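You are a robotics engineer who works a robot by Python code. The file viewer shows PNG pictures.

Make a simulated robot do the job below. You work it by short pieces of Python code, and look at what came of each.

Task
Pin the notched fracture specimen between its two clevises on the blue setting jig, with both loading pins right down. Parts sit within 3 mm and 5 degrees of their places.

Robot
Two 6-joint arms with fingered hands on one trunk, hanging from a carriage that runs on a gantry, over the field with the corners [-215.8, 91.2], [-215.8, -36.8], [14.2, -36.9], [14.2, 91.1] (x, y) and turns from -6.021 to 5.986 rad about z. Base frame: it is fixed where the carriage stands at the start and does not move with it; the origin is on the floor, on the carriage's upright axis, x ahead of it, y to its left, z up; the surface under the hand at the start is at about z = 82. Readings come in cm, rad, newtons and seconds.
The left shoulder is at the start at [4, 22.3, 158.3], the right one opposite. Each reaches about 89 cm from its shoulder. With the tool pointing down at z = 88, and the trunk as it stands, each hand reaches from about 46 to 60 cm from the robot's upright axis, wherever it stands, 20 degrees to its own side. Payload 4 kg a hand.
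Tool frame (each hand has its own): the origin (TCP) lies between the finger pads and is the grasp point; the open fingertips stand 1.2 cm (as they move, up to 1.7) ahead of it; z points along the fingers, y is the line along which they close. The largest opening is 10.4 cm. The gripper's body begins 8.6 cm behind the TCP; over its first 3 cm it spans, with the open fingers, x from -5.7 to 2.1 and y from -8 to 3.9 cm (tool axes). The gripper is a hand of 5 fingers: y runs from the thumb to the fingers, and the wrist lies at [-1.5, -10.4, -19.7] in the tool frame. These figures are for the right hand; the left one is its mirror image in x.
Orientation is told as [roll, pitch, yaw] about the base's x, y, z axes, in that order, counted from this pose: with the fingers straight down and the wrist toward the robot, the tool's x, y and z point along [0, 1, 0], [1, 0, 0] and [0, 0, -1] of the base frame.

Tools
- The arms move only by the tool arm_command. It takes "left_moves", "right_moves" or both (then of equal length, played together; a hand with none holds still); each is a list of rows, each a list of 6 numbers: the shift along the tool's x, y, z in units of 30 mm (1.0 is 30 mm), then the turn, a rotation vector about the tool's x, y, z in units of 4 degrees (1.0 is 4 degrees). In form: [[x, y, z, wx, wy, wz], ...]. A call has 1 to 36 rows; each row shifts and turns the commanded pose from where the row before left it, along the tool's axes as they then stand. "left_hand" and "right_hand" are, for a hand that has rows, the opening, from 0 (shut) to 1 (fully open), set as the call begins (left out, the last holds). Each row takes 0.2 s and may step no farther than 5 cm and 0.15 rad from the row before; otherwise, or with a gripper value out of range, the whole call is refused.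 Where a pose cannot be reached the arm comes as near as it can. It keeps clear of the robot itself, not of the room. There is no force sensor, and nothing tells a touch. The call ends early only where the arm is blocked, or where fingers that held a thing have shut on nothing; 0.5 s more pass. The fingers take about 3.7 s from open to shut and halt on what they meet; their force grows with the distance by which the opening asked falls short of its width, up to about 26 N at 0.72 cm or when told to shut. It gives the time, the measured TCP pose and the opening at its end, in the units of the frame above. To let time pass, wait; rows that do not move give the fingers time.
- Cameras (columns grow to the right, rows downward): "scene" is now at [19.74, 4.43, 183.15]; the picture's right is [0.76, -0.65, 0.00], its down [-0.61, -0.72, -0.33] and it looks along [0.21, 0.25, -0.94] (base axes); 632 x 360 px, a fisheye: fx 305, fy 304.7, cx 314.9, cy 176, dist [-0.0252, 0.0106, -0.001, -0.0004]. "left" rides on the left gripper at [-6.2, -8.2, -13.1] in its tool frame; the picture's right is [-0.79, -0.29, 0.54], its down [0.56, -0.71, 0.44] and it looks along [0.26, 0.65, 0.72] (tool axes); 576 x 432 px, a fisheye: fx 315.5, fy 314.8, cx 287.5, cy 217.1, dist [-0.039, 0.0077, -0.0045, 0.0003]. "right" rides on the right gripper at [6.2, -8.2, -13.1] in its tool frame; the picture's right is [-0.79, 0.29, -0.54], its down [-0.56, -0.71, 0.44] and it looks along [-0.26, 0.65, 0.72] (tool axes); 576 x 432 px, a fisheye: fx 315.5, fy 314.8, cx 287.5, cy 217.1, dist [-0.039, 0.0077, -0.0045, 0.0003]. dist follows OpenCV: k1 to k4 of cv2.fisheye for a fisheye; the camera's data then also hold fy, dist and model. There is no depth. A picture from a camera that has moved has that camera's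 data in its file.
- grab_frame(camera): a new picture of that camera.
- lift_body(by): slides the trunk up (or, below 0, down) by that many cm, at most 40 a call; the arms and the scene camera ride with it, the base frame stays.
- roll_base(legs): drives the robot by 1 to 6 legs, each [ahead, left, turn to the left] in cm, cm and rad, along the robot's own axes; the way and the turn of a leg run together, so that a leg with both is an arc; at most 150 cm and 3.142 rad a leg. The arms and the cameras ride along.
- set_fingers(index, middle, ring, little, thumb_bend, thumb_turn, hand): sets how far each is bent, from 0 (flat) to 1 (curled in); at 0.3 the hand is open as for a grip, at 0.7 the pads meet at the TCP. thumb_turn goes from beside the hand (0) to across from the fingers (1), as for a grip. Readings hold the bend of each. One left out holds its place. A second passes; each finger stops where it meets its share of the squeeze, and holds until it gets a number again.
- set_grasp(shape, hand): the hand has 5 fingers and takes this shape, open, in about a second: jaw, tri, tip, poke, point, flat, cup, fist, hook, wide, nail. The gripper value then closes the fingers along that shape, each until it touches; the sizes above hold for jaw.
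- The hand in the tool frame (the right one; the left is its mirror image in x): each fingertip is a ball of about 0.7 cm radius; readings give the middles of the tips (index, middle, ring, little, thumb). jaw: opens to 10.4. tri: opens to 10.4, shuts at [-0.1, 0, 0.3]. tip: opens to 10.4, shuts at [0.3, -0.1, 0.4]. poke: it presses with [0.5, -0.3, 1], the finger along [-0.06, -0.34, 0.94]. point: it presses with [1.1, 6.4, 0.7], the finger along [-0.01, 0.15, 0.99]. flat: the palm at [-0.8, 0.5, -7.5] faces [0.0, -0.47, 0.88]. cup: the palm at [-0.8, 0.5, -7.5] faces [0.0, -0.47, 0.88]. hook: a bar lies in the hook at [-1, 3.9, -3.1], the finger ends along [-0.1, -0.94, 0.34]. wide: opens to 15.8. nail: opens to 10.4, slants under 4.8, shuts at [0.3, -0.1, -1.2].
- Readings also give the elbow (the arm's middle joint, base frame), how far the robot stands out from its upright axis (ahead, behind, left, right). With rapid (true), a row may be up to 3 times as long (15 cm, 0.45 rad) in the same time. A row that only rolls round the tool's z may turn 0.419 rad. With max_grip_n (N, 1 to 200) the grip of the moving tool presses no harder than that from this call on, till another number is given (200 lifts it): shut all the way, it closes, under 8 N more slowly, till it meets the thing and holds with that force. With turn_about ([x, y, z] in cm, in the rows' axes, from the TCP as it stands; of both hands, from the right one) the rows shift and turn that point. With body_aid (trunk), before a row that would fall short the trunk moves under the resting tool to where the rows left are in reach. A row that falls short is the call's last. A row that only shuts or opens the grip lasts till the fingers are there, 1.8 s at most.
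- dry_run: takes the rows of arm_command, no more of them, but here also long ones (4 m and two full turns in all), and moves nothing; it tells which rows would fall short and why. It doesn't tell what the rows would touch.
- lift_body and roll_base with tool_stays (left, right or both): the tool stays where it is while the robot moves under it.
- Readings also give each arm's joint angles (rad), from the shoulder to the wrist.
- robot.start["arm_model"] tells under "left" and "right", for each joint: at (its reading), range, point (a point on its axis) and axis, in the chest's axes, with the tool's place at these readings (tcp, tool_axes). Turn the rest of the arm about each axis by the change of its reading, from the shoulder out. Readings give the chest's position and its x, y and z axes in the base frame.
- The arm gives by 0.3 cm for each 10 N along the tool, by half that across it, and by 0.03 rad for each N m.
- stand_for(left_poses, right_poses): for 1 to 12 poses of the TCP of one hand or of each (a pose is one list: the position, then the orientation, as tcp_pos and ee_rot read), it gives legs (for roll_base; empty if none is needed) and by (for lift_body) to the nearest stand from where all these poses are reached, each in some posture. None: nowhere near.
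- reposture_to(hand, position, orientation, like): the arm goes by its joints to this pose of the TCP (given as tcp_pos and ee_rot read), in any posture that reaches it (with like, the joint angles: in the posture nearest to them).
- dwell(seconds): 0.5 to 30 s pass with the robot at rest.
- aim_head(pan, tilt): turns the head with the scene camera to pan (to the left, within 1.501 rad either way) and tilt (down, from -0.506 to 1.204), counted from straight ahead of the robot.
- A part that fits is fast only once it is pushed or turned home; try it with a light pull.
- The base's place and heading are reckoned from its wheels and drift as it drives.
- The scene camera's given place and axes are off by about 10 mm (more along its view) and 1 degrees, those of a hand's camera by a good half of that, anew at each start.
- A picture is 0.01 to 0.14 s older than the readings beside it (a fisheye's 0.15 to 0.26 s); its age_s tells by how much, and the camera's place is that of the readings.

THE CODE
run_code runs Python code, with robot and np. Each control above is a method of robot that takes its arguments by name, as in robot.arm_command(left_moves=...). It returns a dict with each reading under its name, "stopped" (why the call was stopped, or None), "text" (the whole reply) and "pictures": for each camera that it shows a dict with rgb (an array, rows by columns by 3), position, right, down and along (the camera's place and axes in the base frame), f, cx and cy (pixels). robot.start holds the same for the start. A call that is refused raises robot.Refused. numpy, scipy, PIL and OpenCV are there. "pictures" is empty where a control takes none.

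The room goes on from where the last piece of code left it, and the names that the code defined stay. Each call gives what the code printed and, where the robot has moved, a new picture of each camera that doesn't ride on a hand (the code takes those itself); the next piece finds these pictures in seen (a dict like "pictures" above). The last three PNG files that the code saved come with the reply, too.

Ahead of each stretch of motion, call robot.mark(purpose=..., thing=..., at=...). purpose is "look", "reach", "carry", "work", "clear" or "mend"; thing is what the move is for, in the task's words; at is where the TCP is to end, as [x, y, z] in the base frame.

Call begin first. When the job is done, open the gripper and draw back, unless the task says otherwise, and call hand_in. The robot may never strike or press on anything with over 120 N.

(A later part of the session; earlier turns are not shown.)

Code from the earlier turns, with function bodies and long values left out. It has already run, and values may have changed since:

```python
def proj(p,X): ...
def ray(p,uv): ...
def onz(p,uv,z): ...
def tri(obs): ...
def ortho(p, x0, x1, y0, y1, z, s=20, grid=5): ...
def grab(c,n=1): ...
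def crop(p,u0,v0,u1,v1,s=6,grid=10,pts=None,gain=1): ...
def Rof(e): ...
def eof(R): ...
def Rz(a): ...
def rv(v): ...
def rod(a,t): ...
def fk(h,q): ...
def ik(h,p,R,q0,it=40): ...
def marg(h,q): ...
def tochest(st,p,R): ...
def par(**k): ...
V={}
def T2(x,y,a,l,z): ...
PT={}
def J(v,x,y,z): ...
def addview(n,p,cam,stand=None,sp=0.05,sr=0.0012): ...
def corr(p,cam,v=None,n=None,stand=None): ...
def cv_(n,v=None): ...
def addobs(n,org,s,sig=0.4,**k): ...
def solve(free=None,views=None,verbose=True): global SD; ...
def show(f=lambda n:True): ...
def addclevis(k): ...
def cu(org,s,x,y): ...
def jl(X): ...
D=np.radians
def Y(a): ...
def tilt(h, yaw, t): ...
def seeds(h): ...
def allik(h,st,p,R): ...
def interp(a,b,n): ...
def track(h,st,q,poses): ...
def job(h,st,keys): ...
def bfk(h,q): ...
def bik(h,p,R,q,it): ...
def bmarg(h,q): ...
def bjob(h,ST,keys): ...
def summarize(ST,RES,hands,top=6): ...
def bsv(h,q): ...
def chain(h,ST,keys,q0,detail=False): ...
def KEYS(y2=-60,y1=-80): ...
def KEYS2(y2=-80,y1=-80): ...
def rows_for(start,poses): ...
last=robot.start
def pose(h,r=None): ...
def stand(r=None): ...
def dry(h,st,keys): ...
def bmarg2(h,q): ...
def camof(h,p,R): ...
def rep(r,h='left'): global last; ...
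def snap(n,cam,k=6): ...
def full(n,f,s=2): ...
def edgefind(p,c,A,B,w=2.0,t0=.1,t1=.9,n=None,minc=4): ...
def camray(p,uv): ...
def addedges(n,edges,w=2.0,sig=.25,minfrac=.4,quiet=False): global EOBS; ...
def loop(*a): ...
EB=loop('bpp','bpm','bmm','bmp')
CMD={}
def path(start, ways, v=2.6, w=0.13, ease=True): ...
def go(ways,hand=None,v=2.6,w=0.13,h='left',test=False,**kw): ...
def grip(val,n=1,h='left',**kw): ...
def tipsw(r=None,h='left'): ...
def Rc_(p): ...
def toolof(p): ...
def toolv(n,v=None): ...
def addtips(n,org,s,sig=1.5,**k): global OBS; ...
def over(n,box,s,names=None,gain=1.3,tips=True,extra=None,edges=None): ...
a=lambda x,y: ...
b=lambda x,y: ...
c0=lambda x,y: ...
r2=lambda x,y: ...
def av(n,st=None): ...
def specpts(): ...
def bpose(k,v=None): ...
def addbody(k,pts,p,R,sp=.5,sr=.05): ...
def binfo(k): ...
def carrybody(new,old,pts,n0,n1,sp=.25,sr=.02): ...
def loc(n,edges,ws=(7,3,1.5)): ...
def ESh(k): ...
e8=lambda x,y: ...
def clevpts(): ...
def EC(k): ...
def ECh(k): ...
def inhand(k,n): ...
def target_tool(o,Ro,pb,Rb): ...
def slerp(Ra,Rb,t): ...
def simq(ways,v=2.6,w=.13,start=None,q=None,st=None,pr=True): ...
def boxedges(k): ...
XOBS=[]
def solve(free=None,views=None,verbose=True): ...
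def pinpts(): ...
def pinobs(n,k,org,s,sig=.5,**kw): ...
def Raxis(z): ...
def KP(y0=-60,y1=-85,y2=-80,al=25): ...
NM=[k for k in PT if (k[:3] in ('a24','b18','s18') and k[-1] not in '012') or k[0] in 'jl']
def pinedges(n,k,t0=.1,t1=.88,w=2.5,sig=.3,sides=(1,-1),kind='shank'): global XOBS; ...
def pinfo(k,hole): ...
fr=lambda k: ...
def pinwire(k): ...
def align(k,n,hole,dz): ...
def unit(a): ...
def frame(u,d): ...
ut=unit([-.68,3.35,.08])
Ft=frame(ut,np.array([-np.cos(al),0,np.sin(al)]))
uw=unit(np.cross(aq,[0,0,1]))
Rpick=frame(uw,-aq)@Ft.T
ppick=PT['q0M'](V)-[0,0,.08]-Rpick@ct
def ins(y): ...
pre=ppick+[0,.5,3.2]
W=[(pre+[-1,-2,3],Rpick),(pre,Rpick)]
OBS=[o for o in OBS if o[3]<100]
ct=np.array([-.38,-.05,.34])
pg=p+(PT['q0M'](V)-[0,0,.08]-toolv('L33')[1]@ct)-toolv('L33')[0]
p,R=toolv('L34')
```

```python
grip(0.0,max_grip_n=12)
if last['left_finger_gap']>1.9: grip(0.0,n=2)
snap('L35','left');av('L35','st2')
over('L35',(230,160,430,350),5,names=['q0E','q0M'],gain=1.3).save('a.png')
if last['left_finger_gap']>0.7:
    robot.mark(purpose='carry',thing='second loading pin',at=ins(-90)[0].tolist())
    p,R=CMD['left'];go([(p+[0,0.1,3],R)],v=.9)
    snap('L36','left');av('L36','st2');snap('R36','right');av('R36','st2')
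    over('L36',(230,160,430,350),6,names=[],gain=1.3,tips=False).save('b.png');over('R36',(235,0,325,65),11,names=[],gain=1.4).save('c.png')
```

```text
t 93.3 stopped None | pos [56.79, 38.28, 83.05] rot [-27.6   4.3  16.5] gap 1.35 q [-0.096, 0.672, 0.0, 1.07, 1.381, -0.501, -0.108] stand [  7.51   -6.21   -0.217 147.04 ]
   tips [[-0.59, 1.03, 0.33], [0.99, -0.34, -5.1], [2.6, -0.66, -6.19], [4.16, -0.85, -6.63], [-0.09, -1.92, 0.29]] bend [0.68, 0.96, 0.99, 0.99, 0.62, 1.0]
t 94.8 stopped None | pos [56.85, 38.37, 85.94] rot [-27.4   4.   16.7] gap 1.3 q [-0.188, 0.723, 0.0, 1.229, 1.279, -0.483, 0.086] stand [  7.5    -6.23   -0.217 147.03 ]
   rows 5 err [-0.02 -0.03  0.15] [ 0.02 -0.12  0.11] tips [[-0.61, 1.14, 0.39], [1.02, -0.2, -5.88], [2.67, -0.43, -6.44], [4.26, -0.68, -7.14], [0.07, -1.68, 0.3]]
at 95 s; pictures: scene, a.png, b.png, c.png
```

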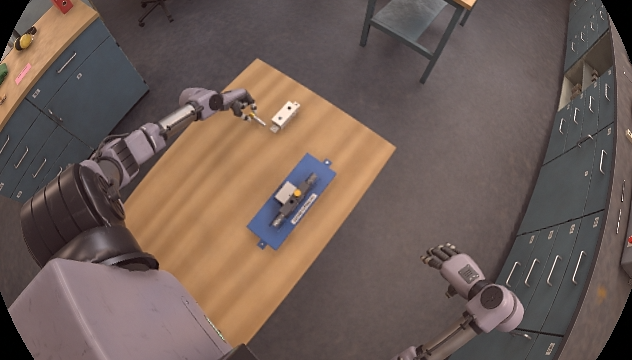

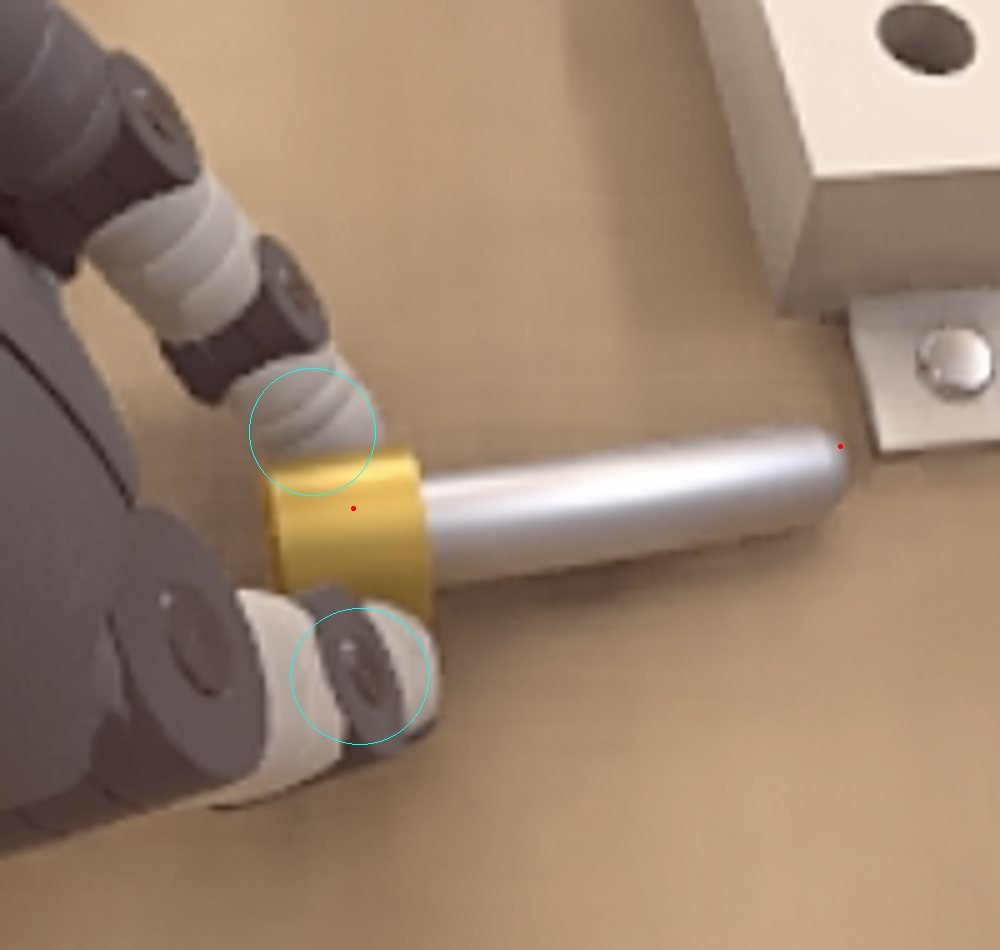

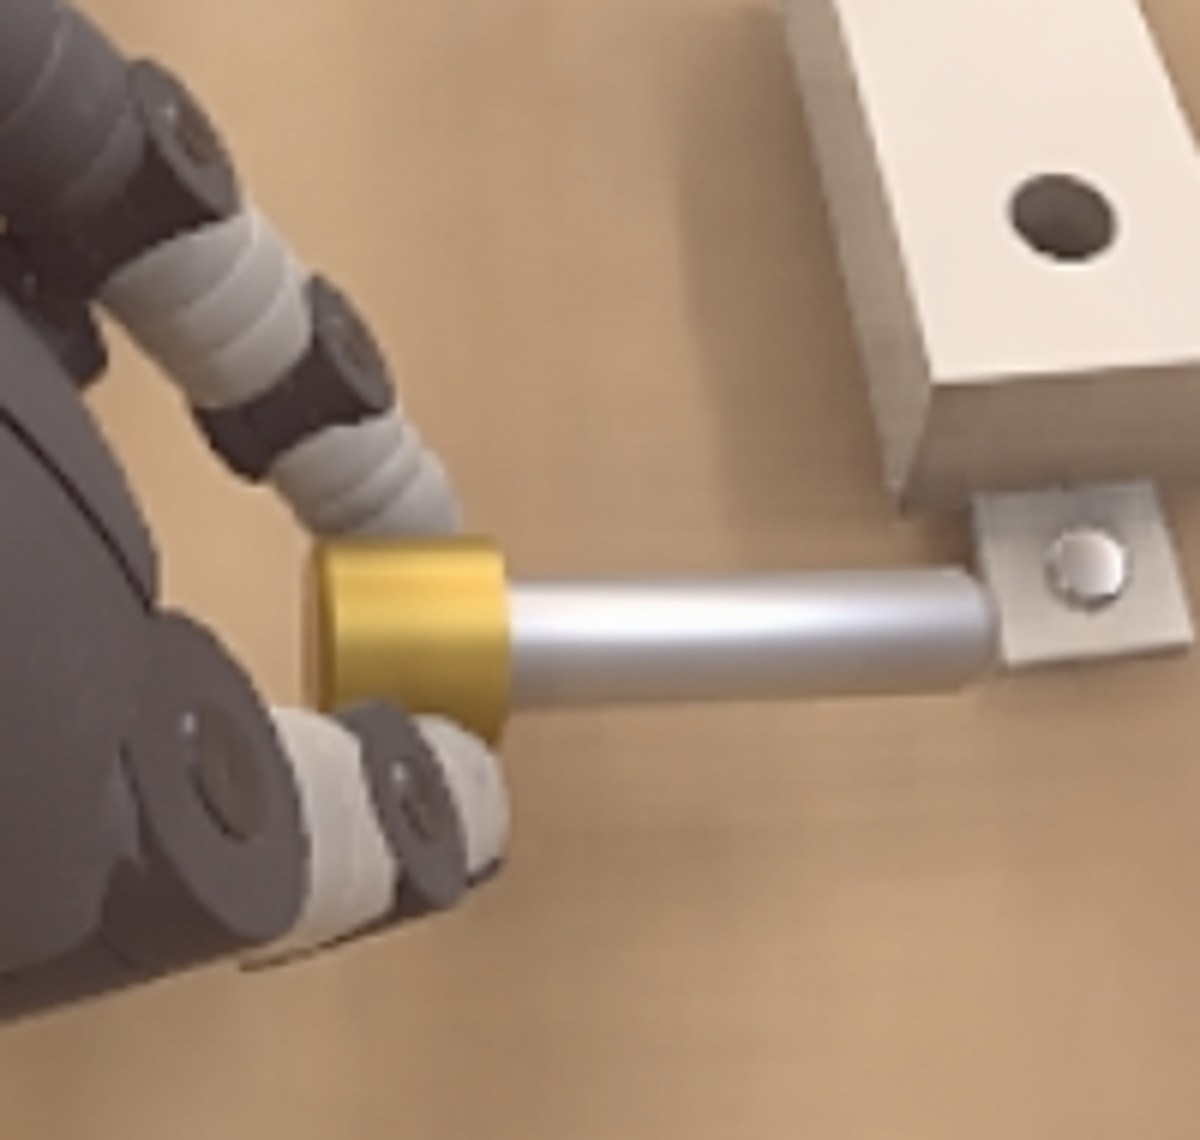

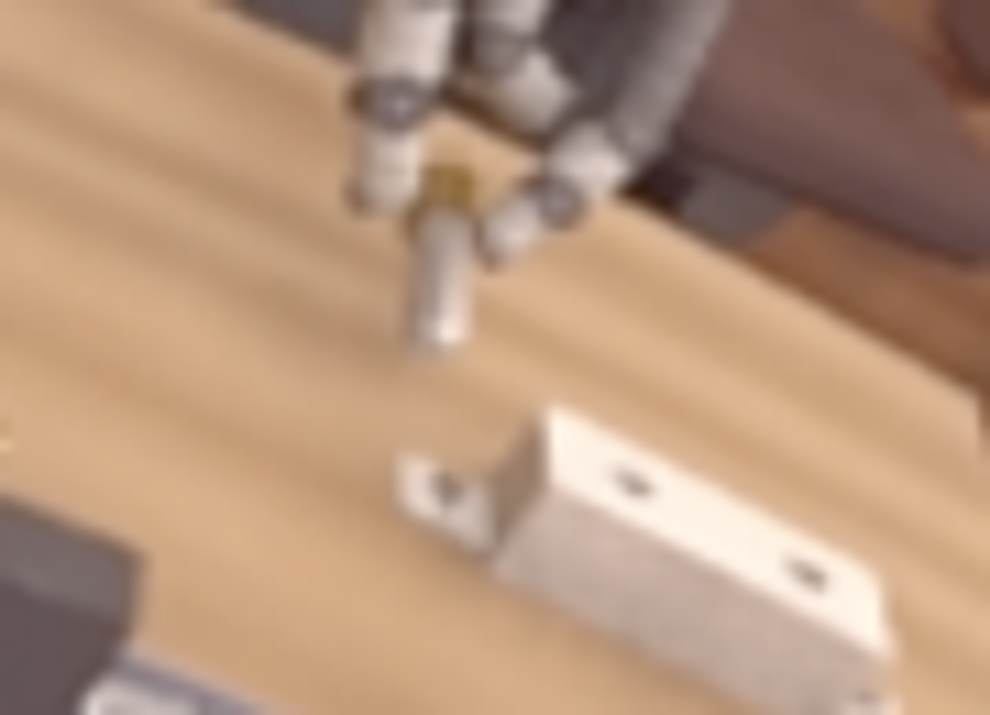

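```python
XOBS=[o for o in XOBS if o[:2] not in (('L34','q0shank'),('L0','q0shank'))]
pinobs('L34','q0',(230,160),6,shank=[(560,543),(900,498),(560,680),(900,632)],head=[(340,526),(460,512),(360,744),(480,730)],top=[(303,560),(314,680)],under=[(490,545),(499,630),(506,700)])
addobs('L34',(230,160),6,q0E=(1001,553,.7))
loc('L36',EB)
addbody('q36',pinpts(),bpose('q0')[0]+[-.2,.1,3],Raxis([-.05,.97,.2]),.4,.1)
pinobs('L36','q36',(230,160),6,shank=[(560,578),(900,567),(560,708),(900,694)],head=[(350,535),(480,535)],top=[(301,590),(302,670)],under=[(506,560),(511,640),(507,720)])
addobs('L36',(230,160),6,q36E=(990,626,.7))
addobs('R36',(235,0),11,sig=.5,bhm=(633,483),bhp=(807,573),q36M=(448,196,.7),q36E=(436,350,.7),b18Bm=(147,555))
solve(verbose=False);pinedges('L36','q36',t0=.1,t1=.85)
solve();show(lambda n:n in('pS','pH','pR','pr','zt'))
p,R=toolv('L36');mt=R.T@(PT['q36M'](V)-p);dt=-R.T@bpose('q36')[1][:,2];print(mt,dt,Ft[:,1],np.degrees(np.arcsin(dt[2])),[round(SD['q36.'+c],3) for c in 'xyzabc'])
def ins2(y,mt,dt,dz):
    R=frame([np.cos(D(y)),np.sin(D(y)),0],np.array([0,0,-1.]))@frame(ut-dt*(ut@dt),dt).T;return PT['a24h'](V)+[0,0,V['pH']/2+dz]-R@mt,R
p,R=CMD['left']
pi_,Ri=ins2(-90,mt,dt,V['pS']+1.2)
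for f,yw,tl in [(.5,-50,45),(.5,-70,40),(.5,-70,20),(.5,-40,70),(.5,-85,50)]:
    Rm=Rz(D(yw))@rv(uw*D(tl))@R;pm=p+(pi_-p)*f;pm[2]=94
    print(f,yw,tl,(Rm@dt).round(2));simq([(pm,Rm),(pi_+[0,1.5,.8],Ri),(pi_,Ri),(pi_-[0,0,6],Ri)])
```

```text
L36 bpp-bpm:[-0. -0.] bpm-bmm:[-0.   0.1] bmm-bmp:[-0.1  0. ] bmp-bpp:[-0.   0.1]
L36 q36 shank [(array([1.2, 0.2]), np.float64(0.37)), (array([0.5, 0.3]), np.float64(1.0))]
cost 728.4 1228
big L26 bmm [-1.1  2. ]
bigx L36 q36shank [-2.7  0.7  0.7 -0.2]
zt=81.875±0.025; pR=0.963±0.008; pH=1.698±0.018; pr=0.591±0.005; pS=4.790±0.029
[-0.3740434  -0.30384185  0.32903245] [-0.76405068 -0.25271075  0.59360242] [-0.81622831 -0.17880132  0.54936458] 36.41306574399633 [np.float64(0.071), np.float64(0.051), np.float64(0.101), np.float64(0.014), np.float64(0.098), np.float64(0.02)]
0.5 -50 45 [-0.47 -0.36 -0.81]
n 21 maxerr 0.0001 maxstep 0.34 minsv 0.116 marg 0.36 q [-0.65  0.28  0.    1.88  1.79 -0.41 -2.64]
0.5 -70 40 [-0.62 -0.21 -0.75]
n 21 maxerr 0.0000 maxstep 0.37 minsv 0.116 marg 0.36 q [-0.65  0.28  0.    1.88  1.79 -0.41 -2.64]
0.5 -70 20 [-0.82 -0.31 -0.48]
n 23 maxerr 0.0000 maxstep 0.35 minsv 0.116 marg 0.35 q [-0.65  0.28  0.    1.88  1.79 -0.41 -2.64]
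0.5 -40 70 [-0.17 -0.11 -0.98]
n 23 maxerr 0.2753 maxstep 1.47 minsv 0.018 marg -1.87 q [-0.65  0.28  0.    1.88 -4.49 -0.41  3.64]
0.5 -85 50 [-0.52 -0.02 -0.85]
n 23 maxerr 0.0001 maxstep 0.29 minsv 0.116 marg 0.36 q [-0.65  0.28  0.    1.88  1.79 -0.41 -2.64]
at 95 s; pictures: none, as the robot has not moved
```

```python
Rm=Rz(D(-78))@rv(uw*D(50))@R;pm=p+(pi_-p)*.5;pm[2]=94
W=[(pm,Rm),(pi_+[0,1.5,.8],Ri),(pi_,Ri)]
simq(W);go(W+[(pi_-[0,0,6],Ri)],test=True)
t=robot.dry_run(left_moves=rows_for(CMD['left'],path(CMD['left'],W)))['text']
if t.startswith('every row'):
    go(W,w=.12)
    snap('L37','left');av('L37','st2');snap('R37','right');av('R37','st2');snap('S37','scene');av('S37','st2')
    over('L37',(250,160,520,370),5,names=NM,gain=1.4,tips=False).save('a.png');over('R37',(185,0,275,75),11,names=[],gain=1.4).save('b.png');full('L37','c.png')
```

```text
n 20 maxerr 0.0000 maxstep 0.30 minsv 0.118 marg 0.36 q [-0.75  0.28  0.    2.13  1.42 -0.38 -2.25]
23 every row is in reach
left fingertips at the last pose, as now bent (base frame): [[41.8, 7.6, 89.3], [37.6, 9.8, 93.9], [38.1, 10.6, 95.5], [38.5, 11.2, 97.0], [41.9, 10.5, 89.2]]
t 99.4 stopped None | pos [41.79, 9.01, 95.8] rot [ 52.3 -14.7 -84.1] gap 1.29 q [-0.759, 0.283, 0.0, 2.138, 1.41, -0.372, -2.239] stand [  7.51   -6.22   -0.217 147.04 ]
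   rows 21 err [-0.07  0.07  0.32] [-0.02 -0.1   0.01] tips [[-0.61, 1.14, 0.39], [1.02, -0.2, -5.88], [2.67, -0.43, -6.44], [4.26, -0.68, -7.14], [-0.11, -1.74, 0.28]]
at 99 s; pictures: scene, a.png, b.png, c.png
```

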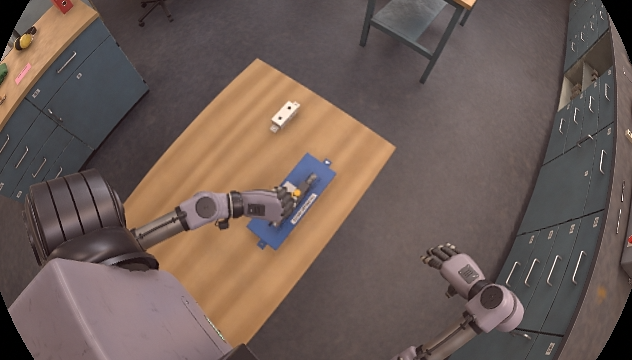

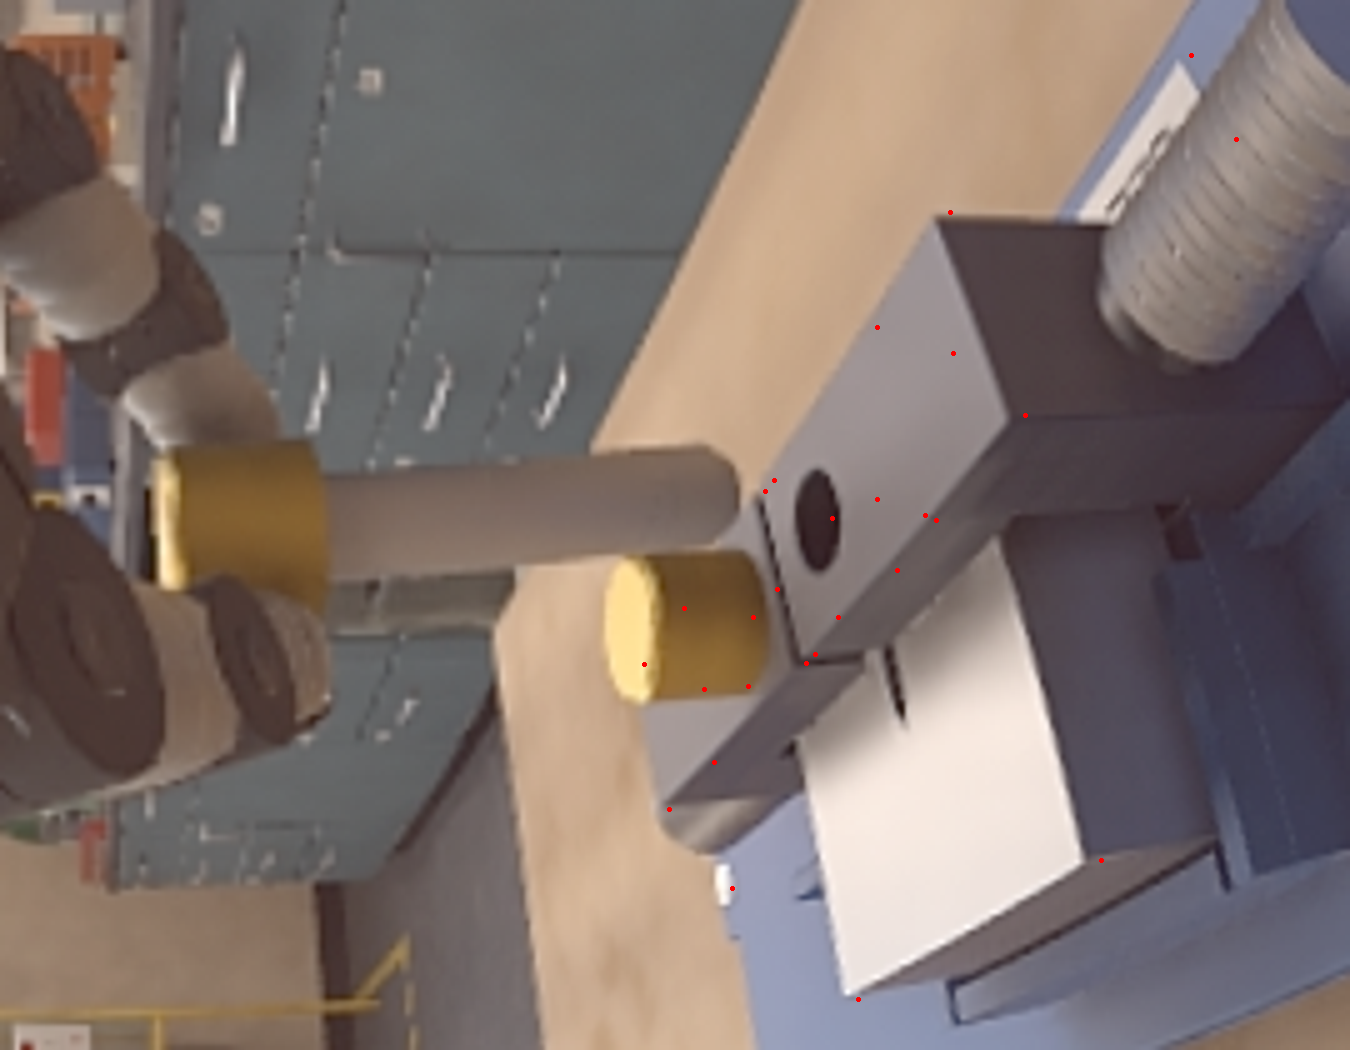

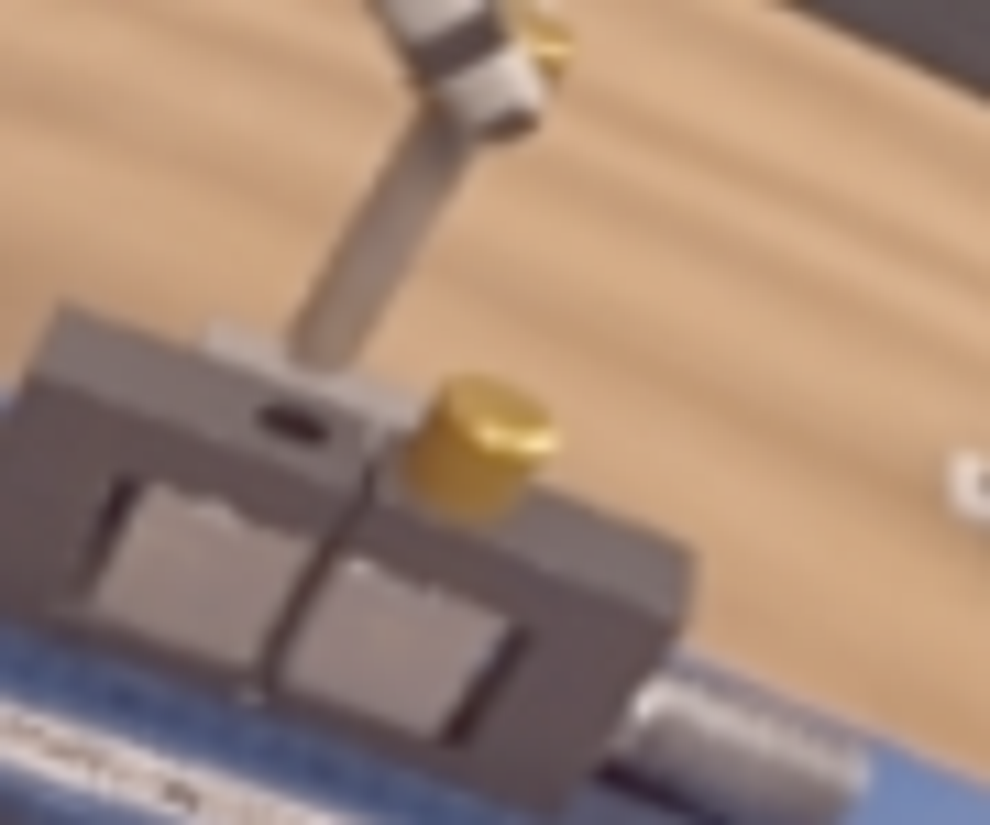

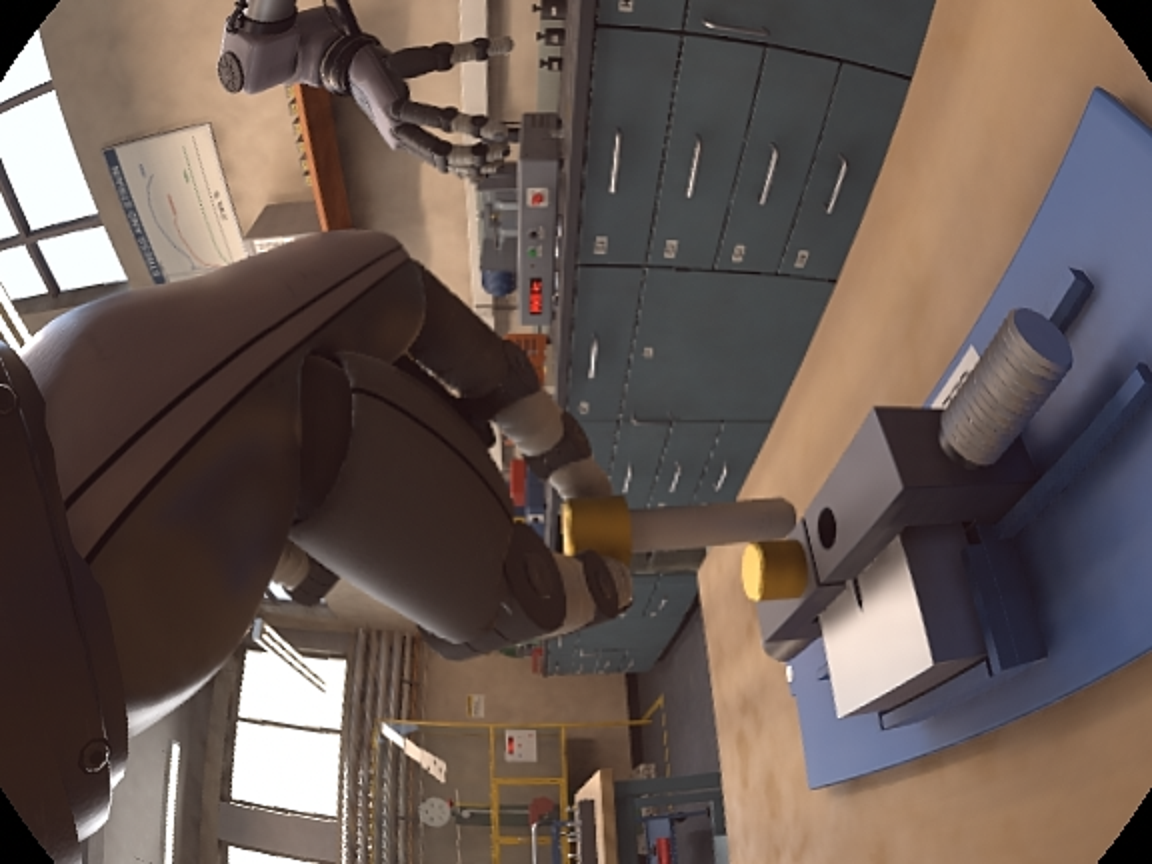

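```python
addobs('L37',(250,160),5,a24h=(818,521,.25),a24Bm=(933,215),a24Bp=(1009,418),s18Bm=(846,998),s18Bp=(1084,861),a24Fp=(803,655),lmm=(1176,60))
addobs('L37',(0,0),2,sig=.7,jmm=(1096,85),jpp=(811,789))
pinobs('L37','p32',(250,160),5,top=[(604,620),(615,570),(620,690)],head=[(690,550),(700,700)],under=[(768,620)])
addobs('R37',(185,0),11,sig=.5,a24h=(295,424,.3),a24Bp=(63,301),b18Bm=(699,553),p32T=(498,413,.6))
addedges('R37',[('jmp','jpp',.03,.25),('jmm0','jpm0'),('jpp','jpm',.05,.5)],w=3,sig=.4)
addbody('q37',pinpts(),PT['a24h'](V)+[0,0,6.2],np.eye(3),.4,.1)
pinobs('L37','q37',(250,160),5,top=[(154,480),(158,560)],head=[(200,445),(290,439)],under=[(325,480),(330,550)],shank=[(370,471),(670,445),(370,573),(670,550)])
addobs('L37',(250,160),5,q37E=(733,491,.7))
addobs('R37',(185,0),11,q37E=(313,368,.7))
pinobs('R37','q37',(185,0),11,shank=[(400,140),(298,325),(460,185),(362,340)])
fr=lambda k:k[:4] in('L37_','R37_','q37.','p32.')
solve(fr,['L37','R37']);pinfo('q37','a24h')
pinedges('L37','q37',t0=.08,t1=.88,w=1.5);pinedges('R37','q37',t0=.15)
solve();pinfo('q37','a24h');pinfo('p32','b18h')
over('L37',(270,235,430,310),8,names=['a24h','q37E'],gain=1.4,tips=False,edges=pinwire('q37')).save('a.png');over('R37',(195,0,255,55),14,names=['b18h','a24h','q37E'],gain=1.4,edges=pinwire('q37')).save('b.png')
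```

```text
R37 jmp-jpp:none jmm0-jpm0:[-0.8 -0.7] jpp-jpm:[-0.1  0.1]
cost 42.7 54
bigx L37 p32under [3.1]
q37 tip-hole [-0.33 -0.25  1.29] headmid-hole [-0.13 -0.02  6.92] lean deg x,y [2.  2.3] sd [np.float64(0.052), np.float64(0.035), np.float64(0.022), np.float64(0.008), np.float64(0.011)]
L37 q37 shank [(array([0.2, 0.2]), np.float64(0.88)), (array([0.8, 0.6]), np.float64(0.79))]
R37 q37 shank [(array([ 0.6, -0.2]), np.float64(1.0)), (array([ 0.1, -0.2]), np.float64(1.0))]
cost 765.2 1282
big L26 bmm [-1.2  2. ]
bigx L36 q36shank [-2.9  0.6  0.5 -0.3]
bigx L37 p32under [2.6]
q37 tip-hole [-0.33 -0.24  1.26] headmid-hole [-0.2   0.03  6.92] lean deg x,y [1.3 2.7] sd [np.float64(0.051), np.float64(0.038), np.float64(0.033), np.float64(0.008), np.float64(0.011)]
p32 tip-hole [ 0.01  0.03 -4.88] headmid-hole [0.02 0.03 0.78] lean deg x,y [ 0. -0.] sd [np.float64(0.043), np.float64(0.031), np.float64(0.039), np.float64(0.005), np.float64(0.005)]
at 99 s; pictures: a.png, b.png
```

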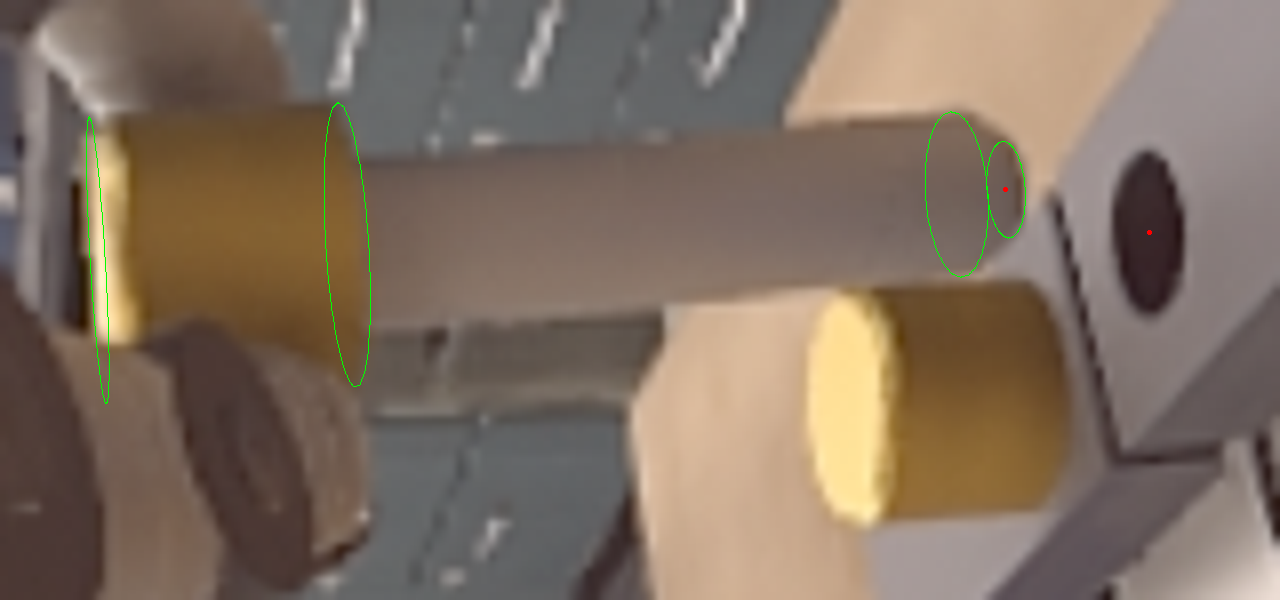

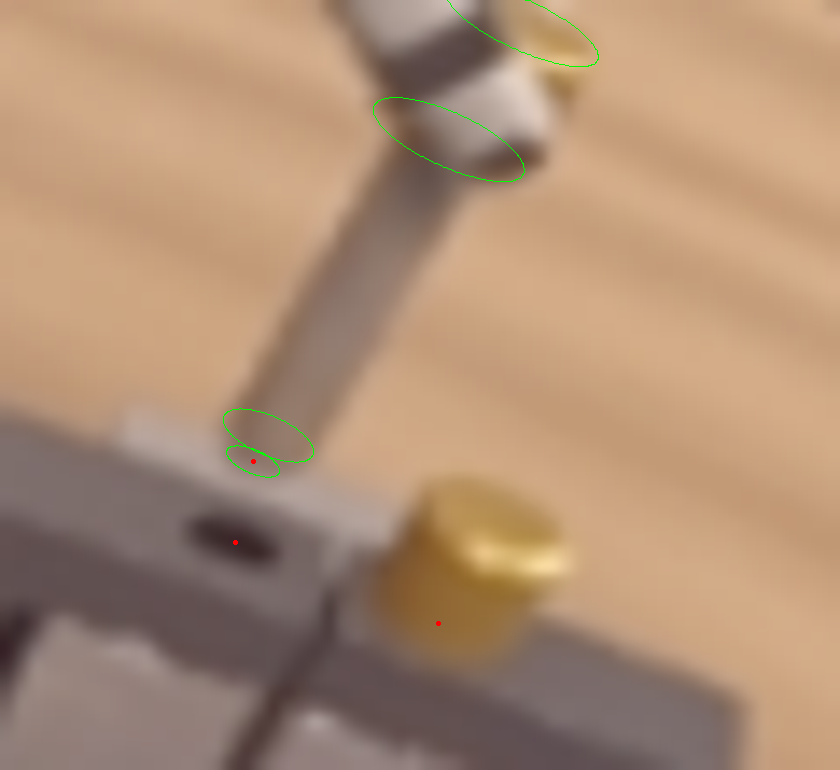

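```python
pa,Ra=align('q37','L37','a24h',0)
simq([(pa,Ra),(pa-[0,0,4.9],Ra)])
go([(pa+[0,0,.3],Ra)],v=.4,w=.02)
snap('L38','left');av('L38','st2');snap('R38','right');av('R38','st2')
EQ=[('s18Bp','s18Fp',.05,.5),('s18Bp','s18Bm'),('s18Bm','s18Fm',.05,.5),('a24Bp','a24Fp'),('a24Bm','a24Fm',.05,.6),('a24Bm','a24Bp'),('a24Bm','a24Bm0',.05,.35),('jmp','jpp',.5,.95),('jmm','jpm',.03,.28)]
loc('L38',EQ,ws=(5,2.5,1.5))
carrybody('q38','q37',pinpts(),'L37','L38',.06,.01);pinfo('q38','a24h')
addobs('R38',(185,0),11,sig=.5,a24h=(295,424,.3),a24Bp=(63,301),b18Bm=(699,553),p32T=(498,413,.6))
addedges('R38',[('jmp','jpp',.03,.25),('jmm0','jpm0'),('jpp','jpm',.05,.5)],w=3,sig=.4)
solve(lambda k:k[:4]=='R38_',['R38'],False)
pinedges('L38','q38',t0=.08,t1=.88,w=2);pinedges('R38','q38',t0=.15,t1=.8)
solve(lambda k:k[:4] in('L38_','R38_','q38.'),['L38','R38']);pinfo('q38','a24h')
over('L38',(270,235,430,310),8,names=['a24h','q38E'],gain=1.4,tips=False,edges=pinwire('q38')).save('a.png');over('R38',(195,0,255,55),14,names=['a24h','q38E'],gain=1.4).save('b.png')
```

```text
n 3 maxerr 0.0000 maxstep 0.14 minsv 0.118 marg 0.37 q [-0.65  0.25  0.    1.89  1.71 -0.4  -2.63]
t 100.6 stopped None | pos [41.85, 8.87, 94.75] rot [ 53.7 -12.1 -84.5] gap 1.29 q [-0.744, 0.244, 0.0, 2.11, 1.367, -0.382, -2.281] stand [  7.5    -6.23   -0.217 147.03 ]
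   rows 4 err [-0.2  -0.01  0.24] [-0.03 -0.01 -0.11] tips [[-0.61, 1.14, 0.39], [1.02, -0.2, -5.88], [2.67, -0.43, -6.44], [4.26, -0.68, -7.14], [-0.11, -1.74, 0.28]]
L38 s18Bp-s18Fp:[-0.2  0.1] s18Bp-s18Bm:[0.1 0. ] s18Bm-s18Fm:[-0.   0.1] a24Bp-a24Fp:[-0.  -0.6] a24Bm-a24Fm:[0.4 0.2] a24Bm-a24Bp:[0.1 0.1] a24Bm-a24Bm0:[-0.1 -0.2] jmp-jpp:[-0. -0.] jmm-jpm:[-0.3 -0.3]
q38 tip-hole [ 0.03 -0.02  0.19] headmid-hole [ 0.06 -0.03  5.85] lean deg x,y [ 0.3 -0.1] sd [0, 0, 0, 0, 0]
R38 jmp-jpp:none jmm0-jpm0:[-0.5 -0.4] jpp-jpm:[0.2 0.3]
L38 q38 shank [(array([-0.1, -0.1]), np.float64(0.7)), (array([ 0.1, -0. ]), np.float64(0.95))]
R38 q38 shank [(array([ 0.5, -0. ]), np.float64(1.0)), (array([ 0.1, -0.2]), np.float64(1.0))]
cost 25.8 38
q38 tip-hole [ 0.03 -0.03  0.19] headmid-hole [ 0.05 -0.02  5.85] lean deg x,y [0.1 0.1] sd [np.float64(0.035), np.float64(0.024), np.float64(0.06), np.float64(0.006), np.float64(0.008)]
at 101 s; pictures: scene, a.png, b.png
```

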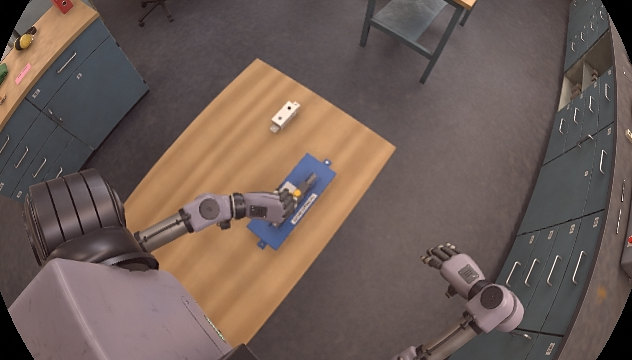

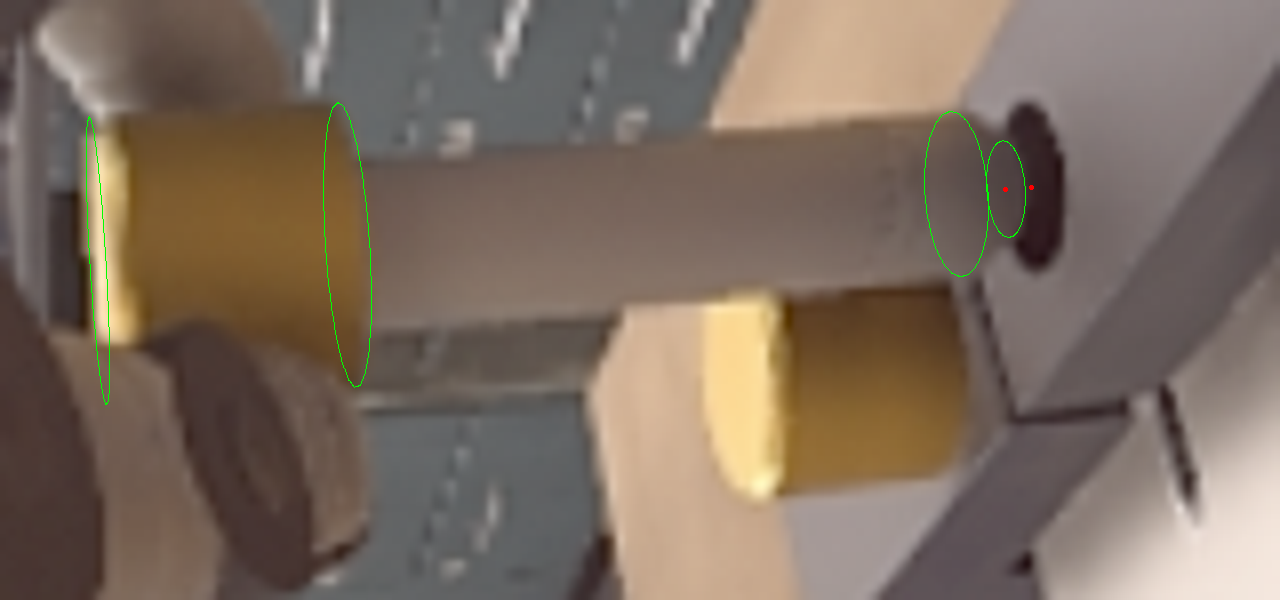

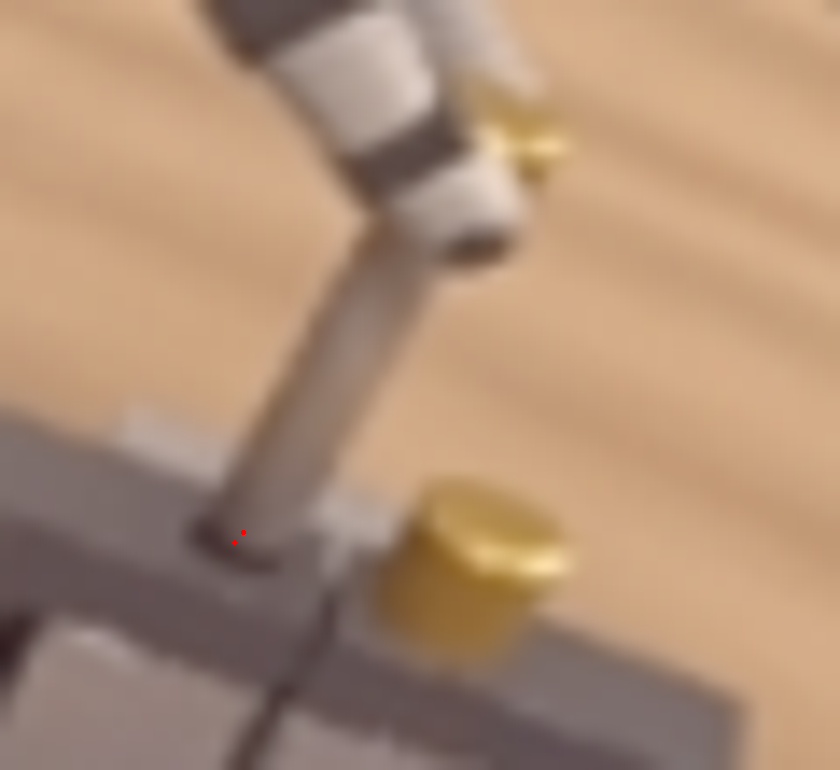

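```python
p,R=CMD['left']
robot.mark(purpose='work',thing='second loading pin',at=(p-[0,0,5]).tolist())
go([(p+[-.04,.02,-.3],R),(p+[-.05,.03,-2.4],R)],v=.35)
snap('L39','left');av('L39','st2');snap('R39','right');av('R39','st2')
loc('L39',EQ,ws=(5,2.5,1.5))
carrybody('q39','q38',pinpts(),'L38','L39',.06,.01);pinfo('q39','a24h')
over('L39',(270,235,430,310),8,names=['a24h','q39E'],gain=1.4,tips=False,edges=pinwire('q39')[:48]).save('a.png');over('R39',(185,0,275,75),10,names=[],gain=1.4).save('b.png')
```

```text
t 102.4 stopped None | pos [41.88, 8.93, 92.35] rot [ 53.9 -12.  -84.5] gap 1.29 q [-0.709, 0.25, 0.0, 2.023, 1.508, -0.38, -2.428] stand [  7.5    -6.22   -0.217 147.03 ]
   rows 8 err [-0.12  0.02  0.24] [ 0.1  -0.11 -0.08] tips [[-0.61, 1.14, 0.39], [1.02, -0.2, -5.88], [2.67, -0.43, -6.44], [4.26, -0.68, -7.14], [0.02, -1.7, 0.25]]
L39 s18Bp-s18Fp:[-0.   0.2] s18Bp-s18Bm:[0.1 0.1] s18Bm-s18Fm:[-0.1 -0.1] a24Bp-a24Fp:[-0.7 -0.6] a24Bm-a24Fm:[0.4 0.2] a24Bm-a24Bp:[0.1 0.2] a24Bm-a24Bm0:[-0.1 -0.2] jmp-jpp:[ 0.1 -0. ] jmm-jpm:[-0.1 -0.2]
q39 tip-hole [ 0.05 -0.   -2.03] headmid-hole [ 0.06 -0.01  3.64] lean deg x,y [ 0.1 -0.1] sd [0, 0, 0, 0, 0]
at 102 s; pictures: scene, a.png, b.png
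```

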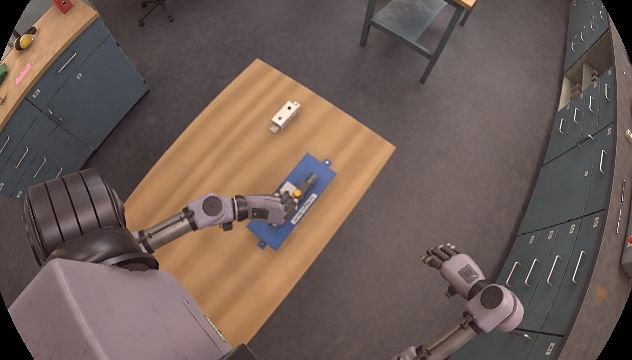

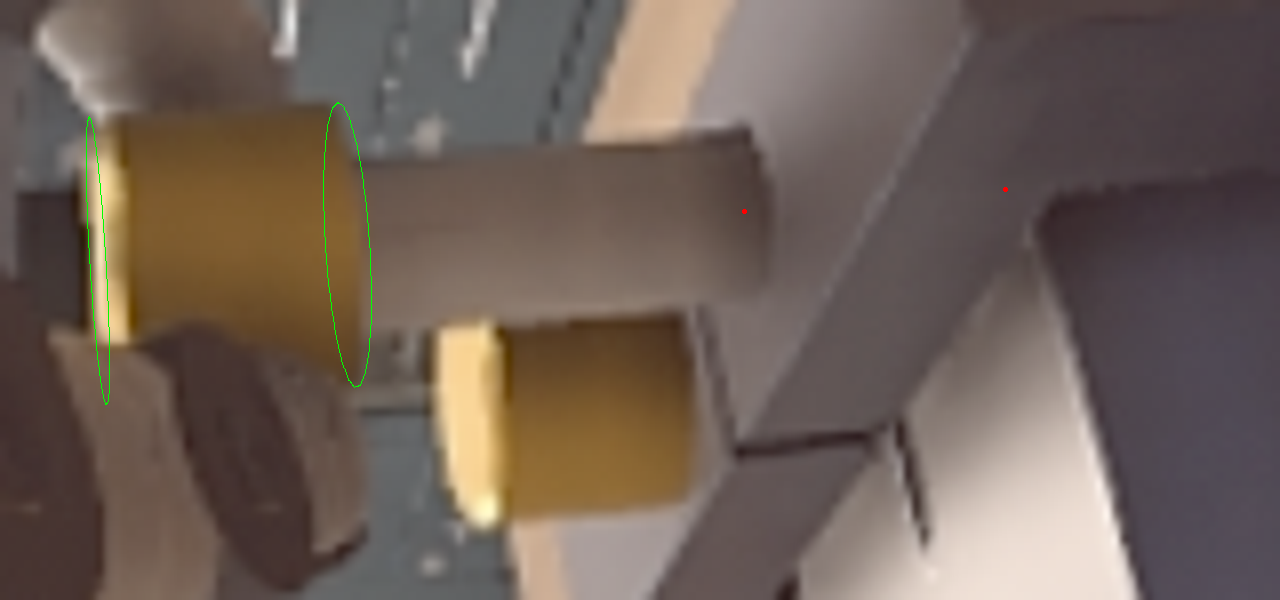

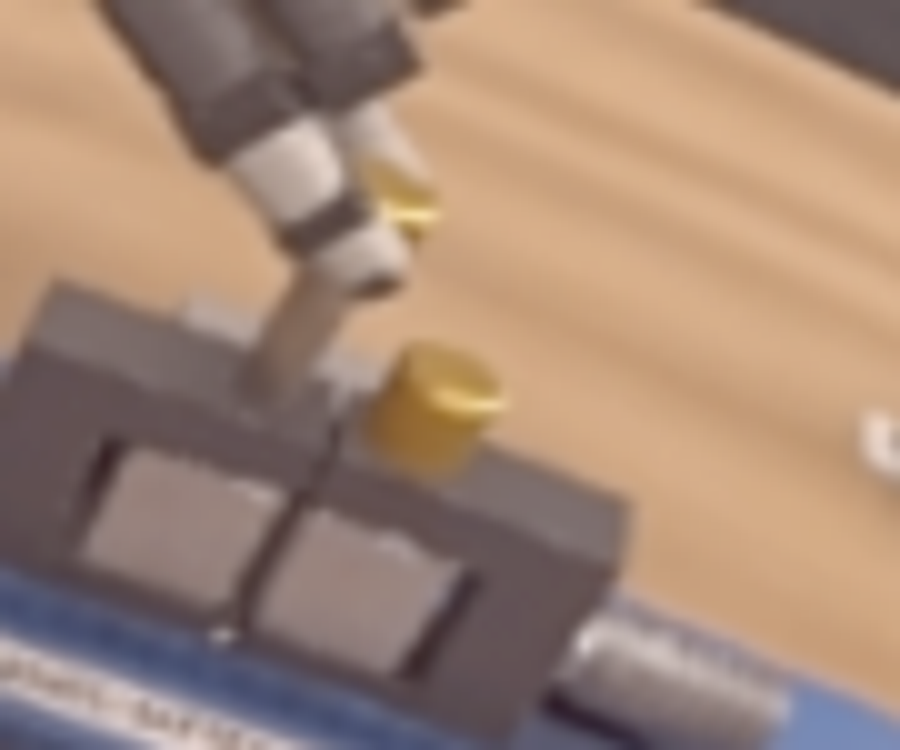

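```python
p,R=CMD['left']
go([(p+[-.03,0,-2.85],R)],v=.4)
snap('L40','left');av('L40','st2');snap('R40','right');av('R40','st2')
loc('L40',[e for e in EQ if e[0][:3]!='a24'],ws=(5,2.5,1.5))
carrybody('q40','q38',pinpts(),'L38','L40',.06,.01);pinfo('q40','a24h')
over('L40',(250,200,410,330),7,names=['a24h'],gain=1.4,tips=False).save('a.png');over('R40',(185,0,275,75),10,names=[],gain=1.4).save('b.png')
```

```text
t 104.6 stopped None | pos [41.83, 8.89, 89.64] rot [ 53.9 -12.  -84.5] gap 1.3 q [-0.665, 0.255, 0.0, 1.909, 1.689, -0.391, -2.615] stand [  7.51   -6.22   -0.217 147.04 ]
   rows 9 err [-0.14 -0.02  0.38] [ 0.1  -0.11 -0.08] tips [[-0.66, 1.05, 0.36], [1.02, -0.2, -5.88], [2.67, -0.43, -6.44], [4.26, -0.68, -7.14], [-0.14, -1.82, 0.24]]
L40 s18Bp-s18Fp:[-0.1  0.3] s18Bp-s18Bm:[ 0.2 -0.1] s18Bm-s18Fm:[-0.1 -0.2] jmp-jpp:[0.  0.1] jmm-jpm:[-0.  -0.1]
q40 tip-hole [ 0.02 -0.01 -4.85] headmid-hole [ 0.03 -0.02  0.81] lean deg x,y [ 0.1 -0.1] sd [0, 0, 0, 0, 0]
at 105 s; pictures: scene, a.png, b.png
```

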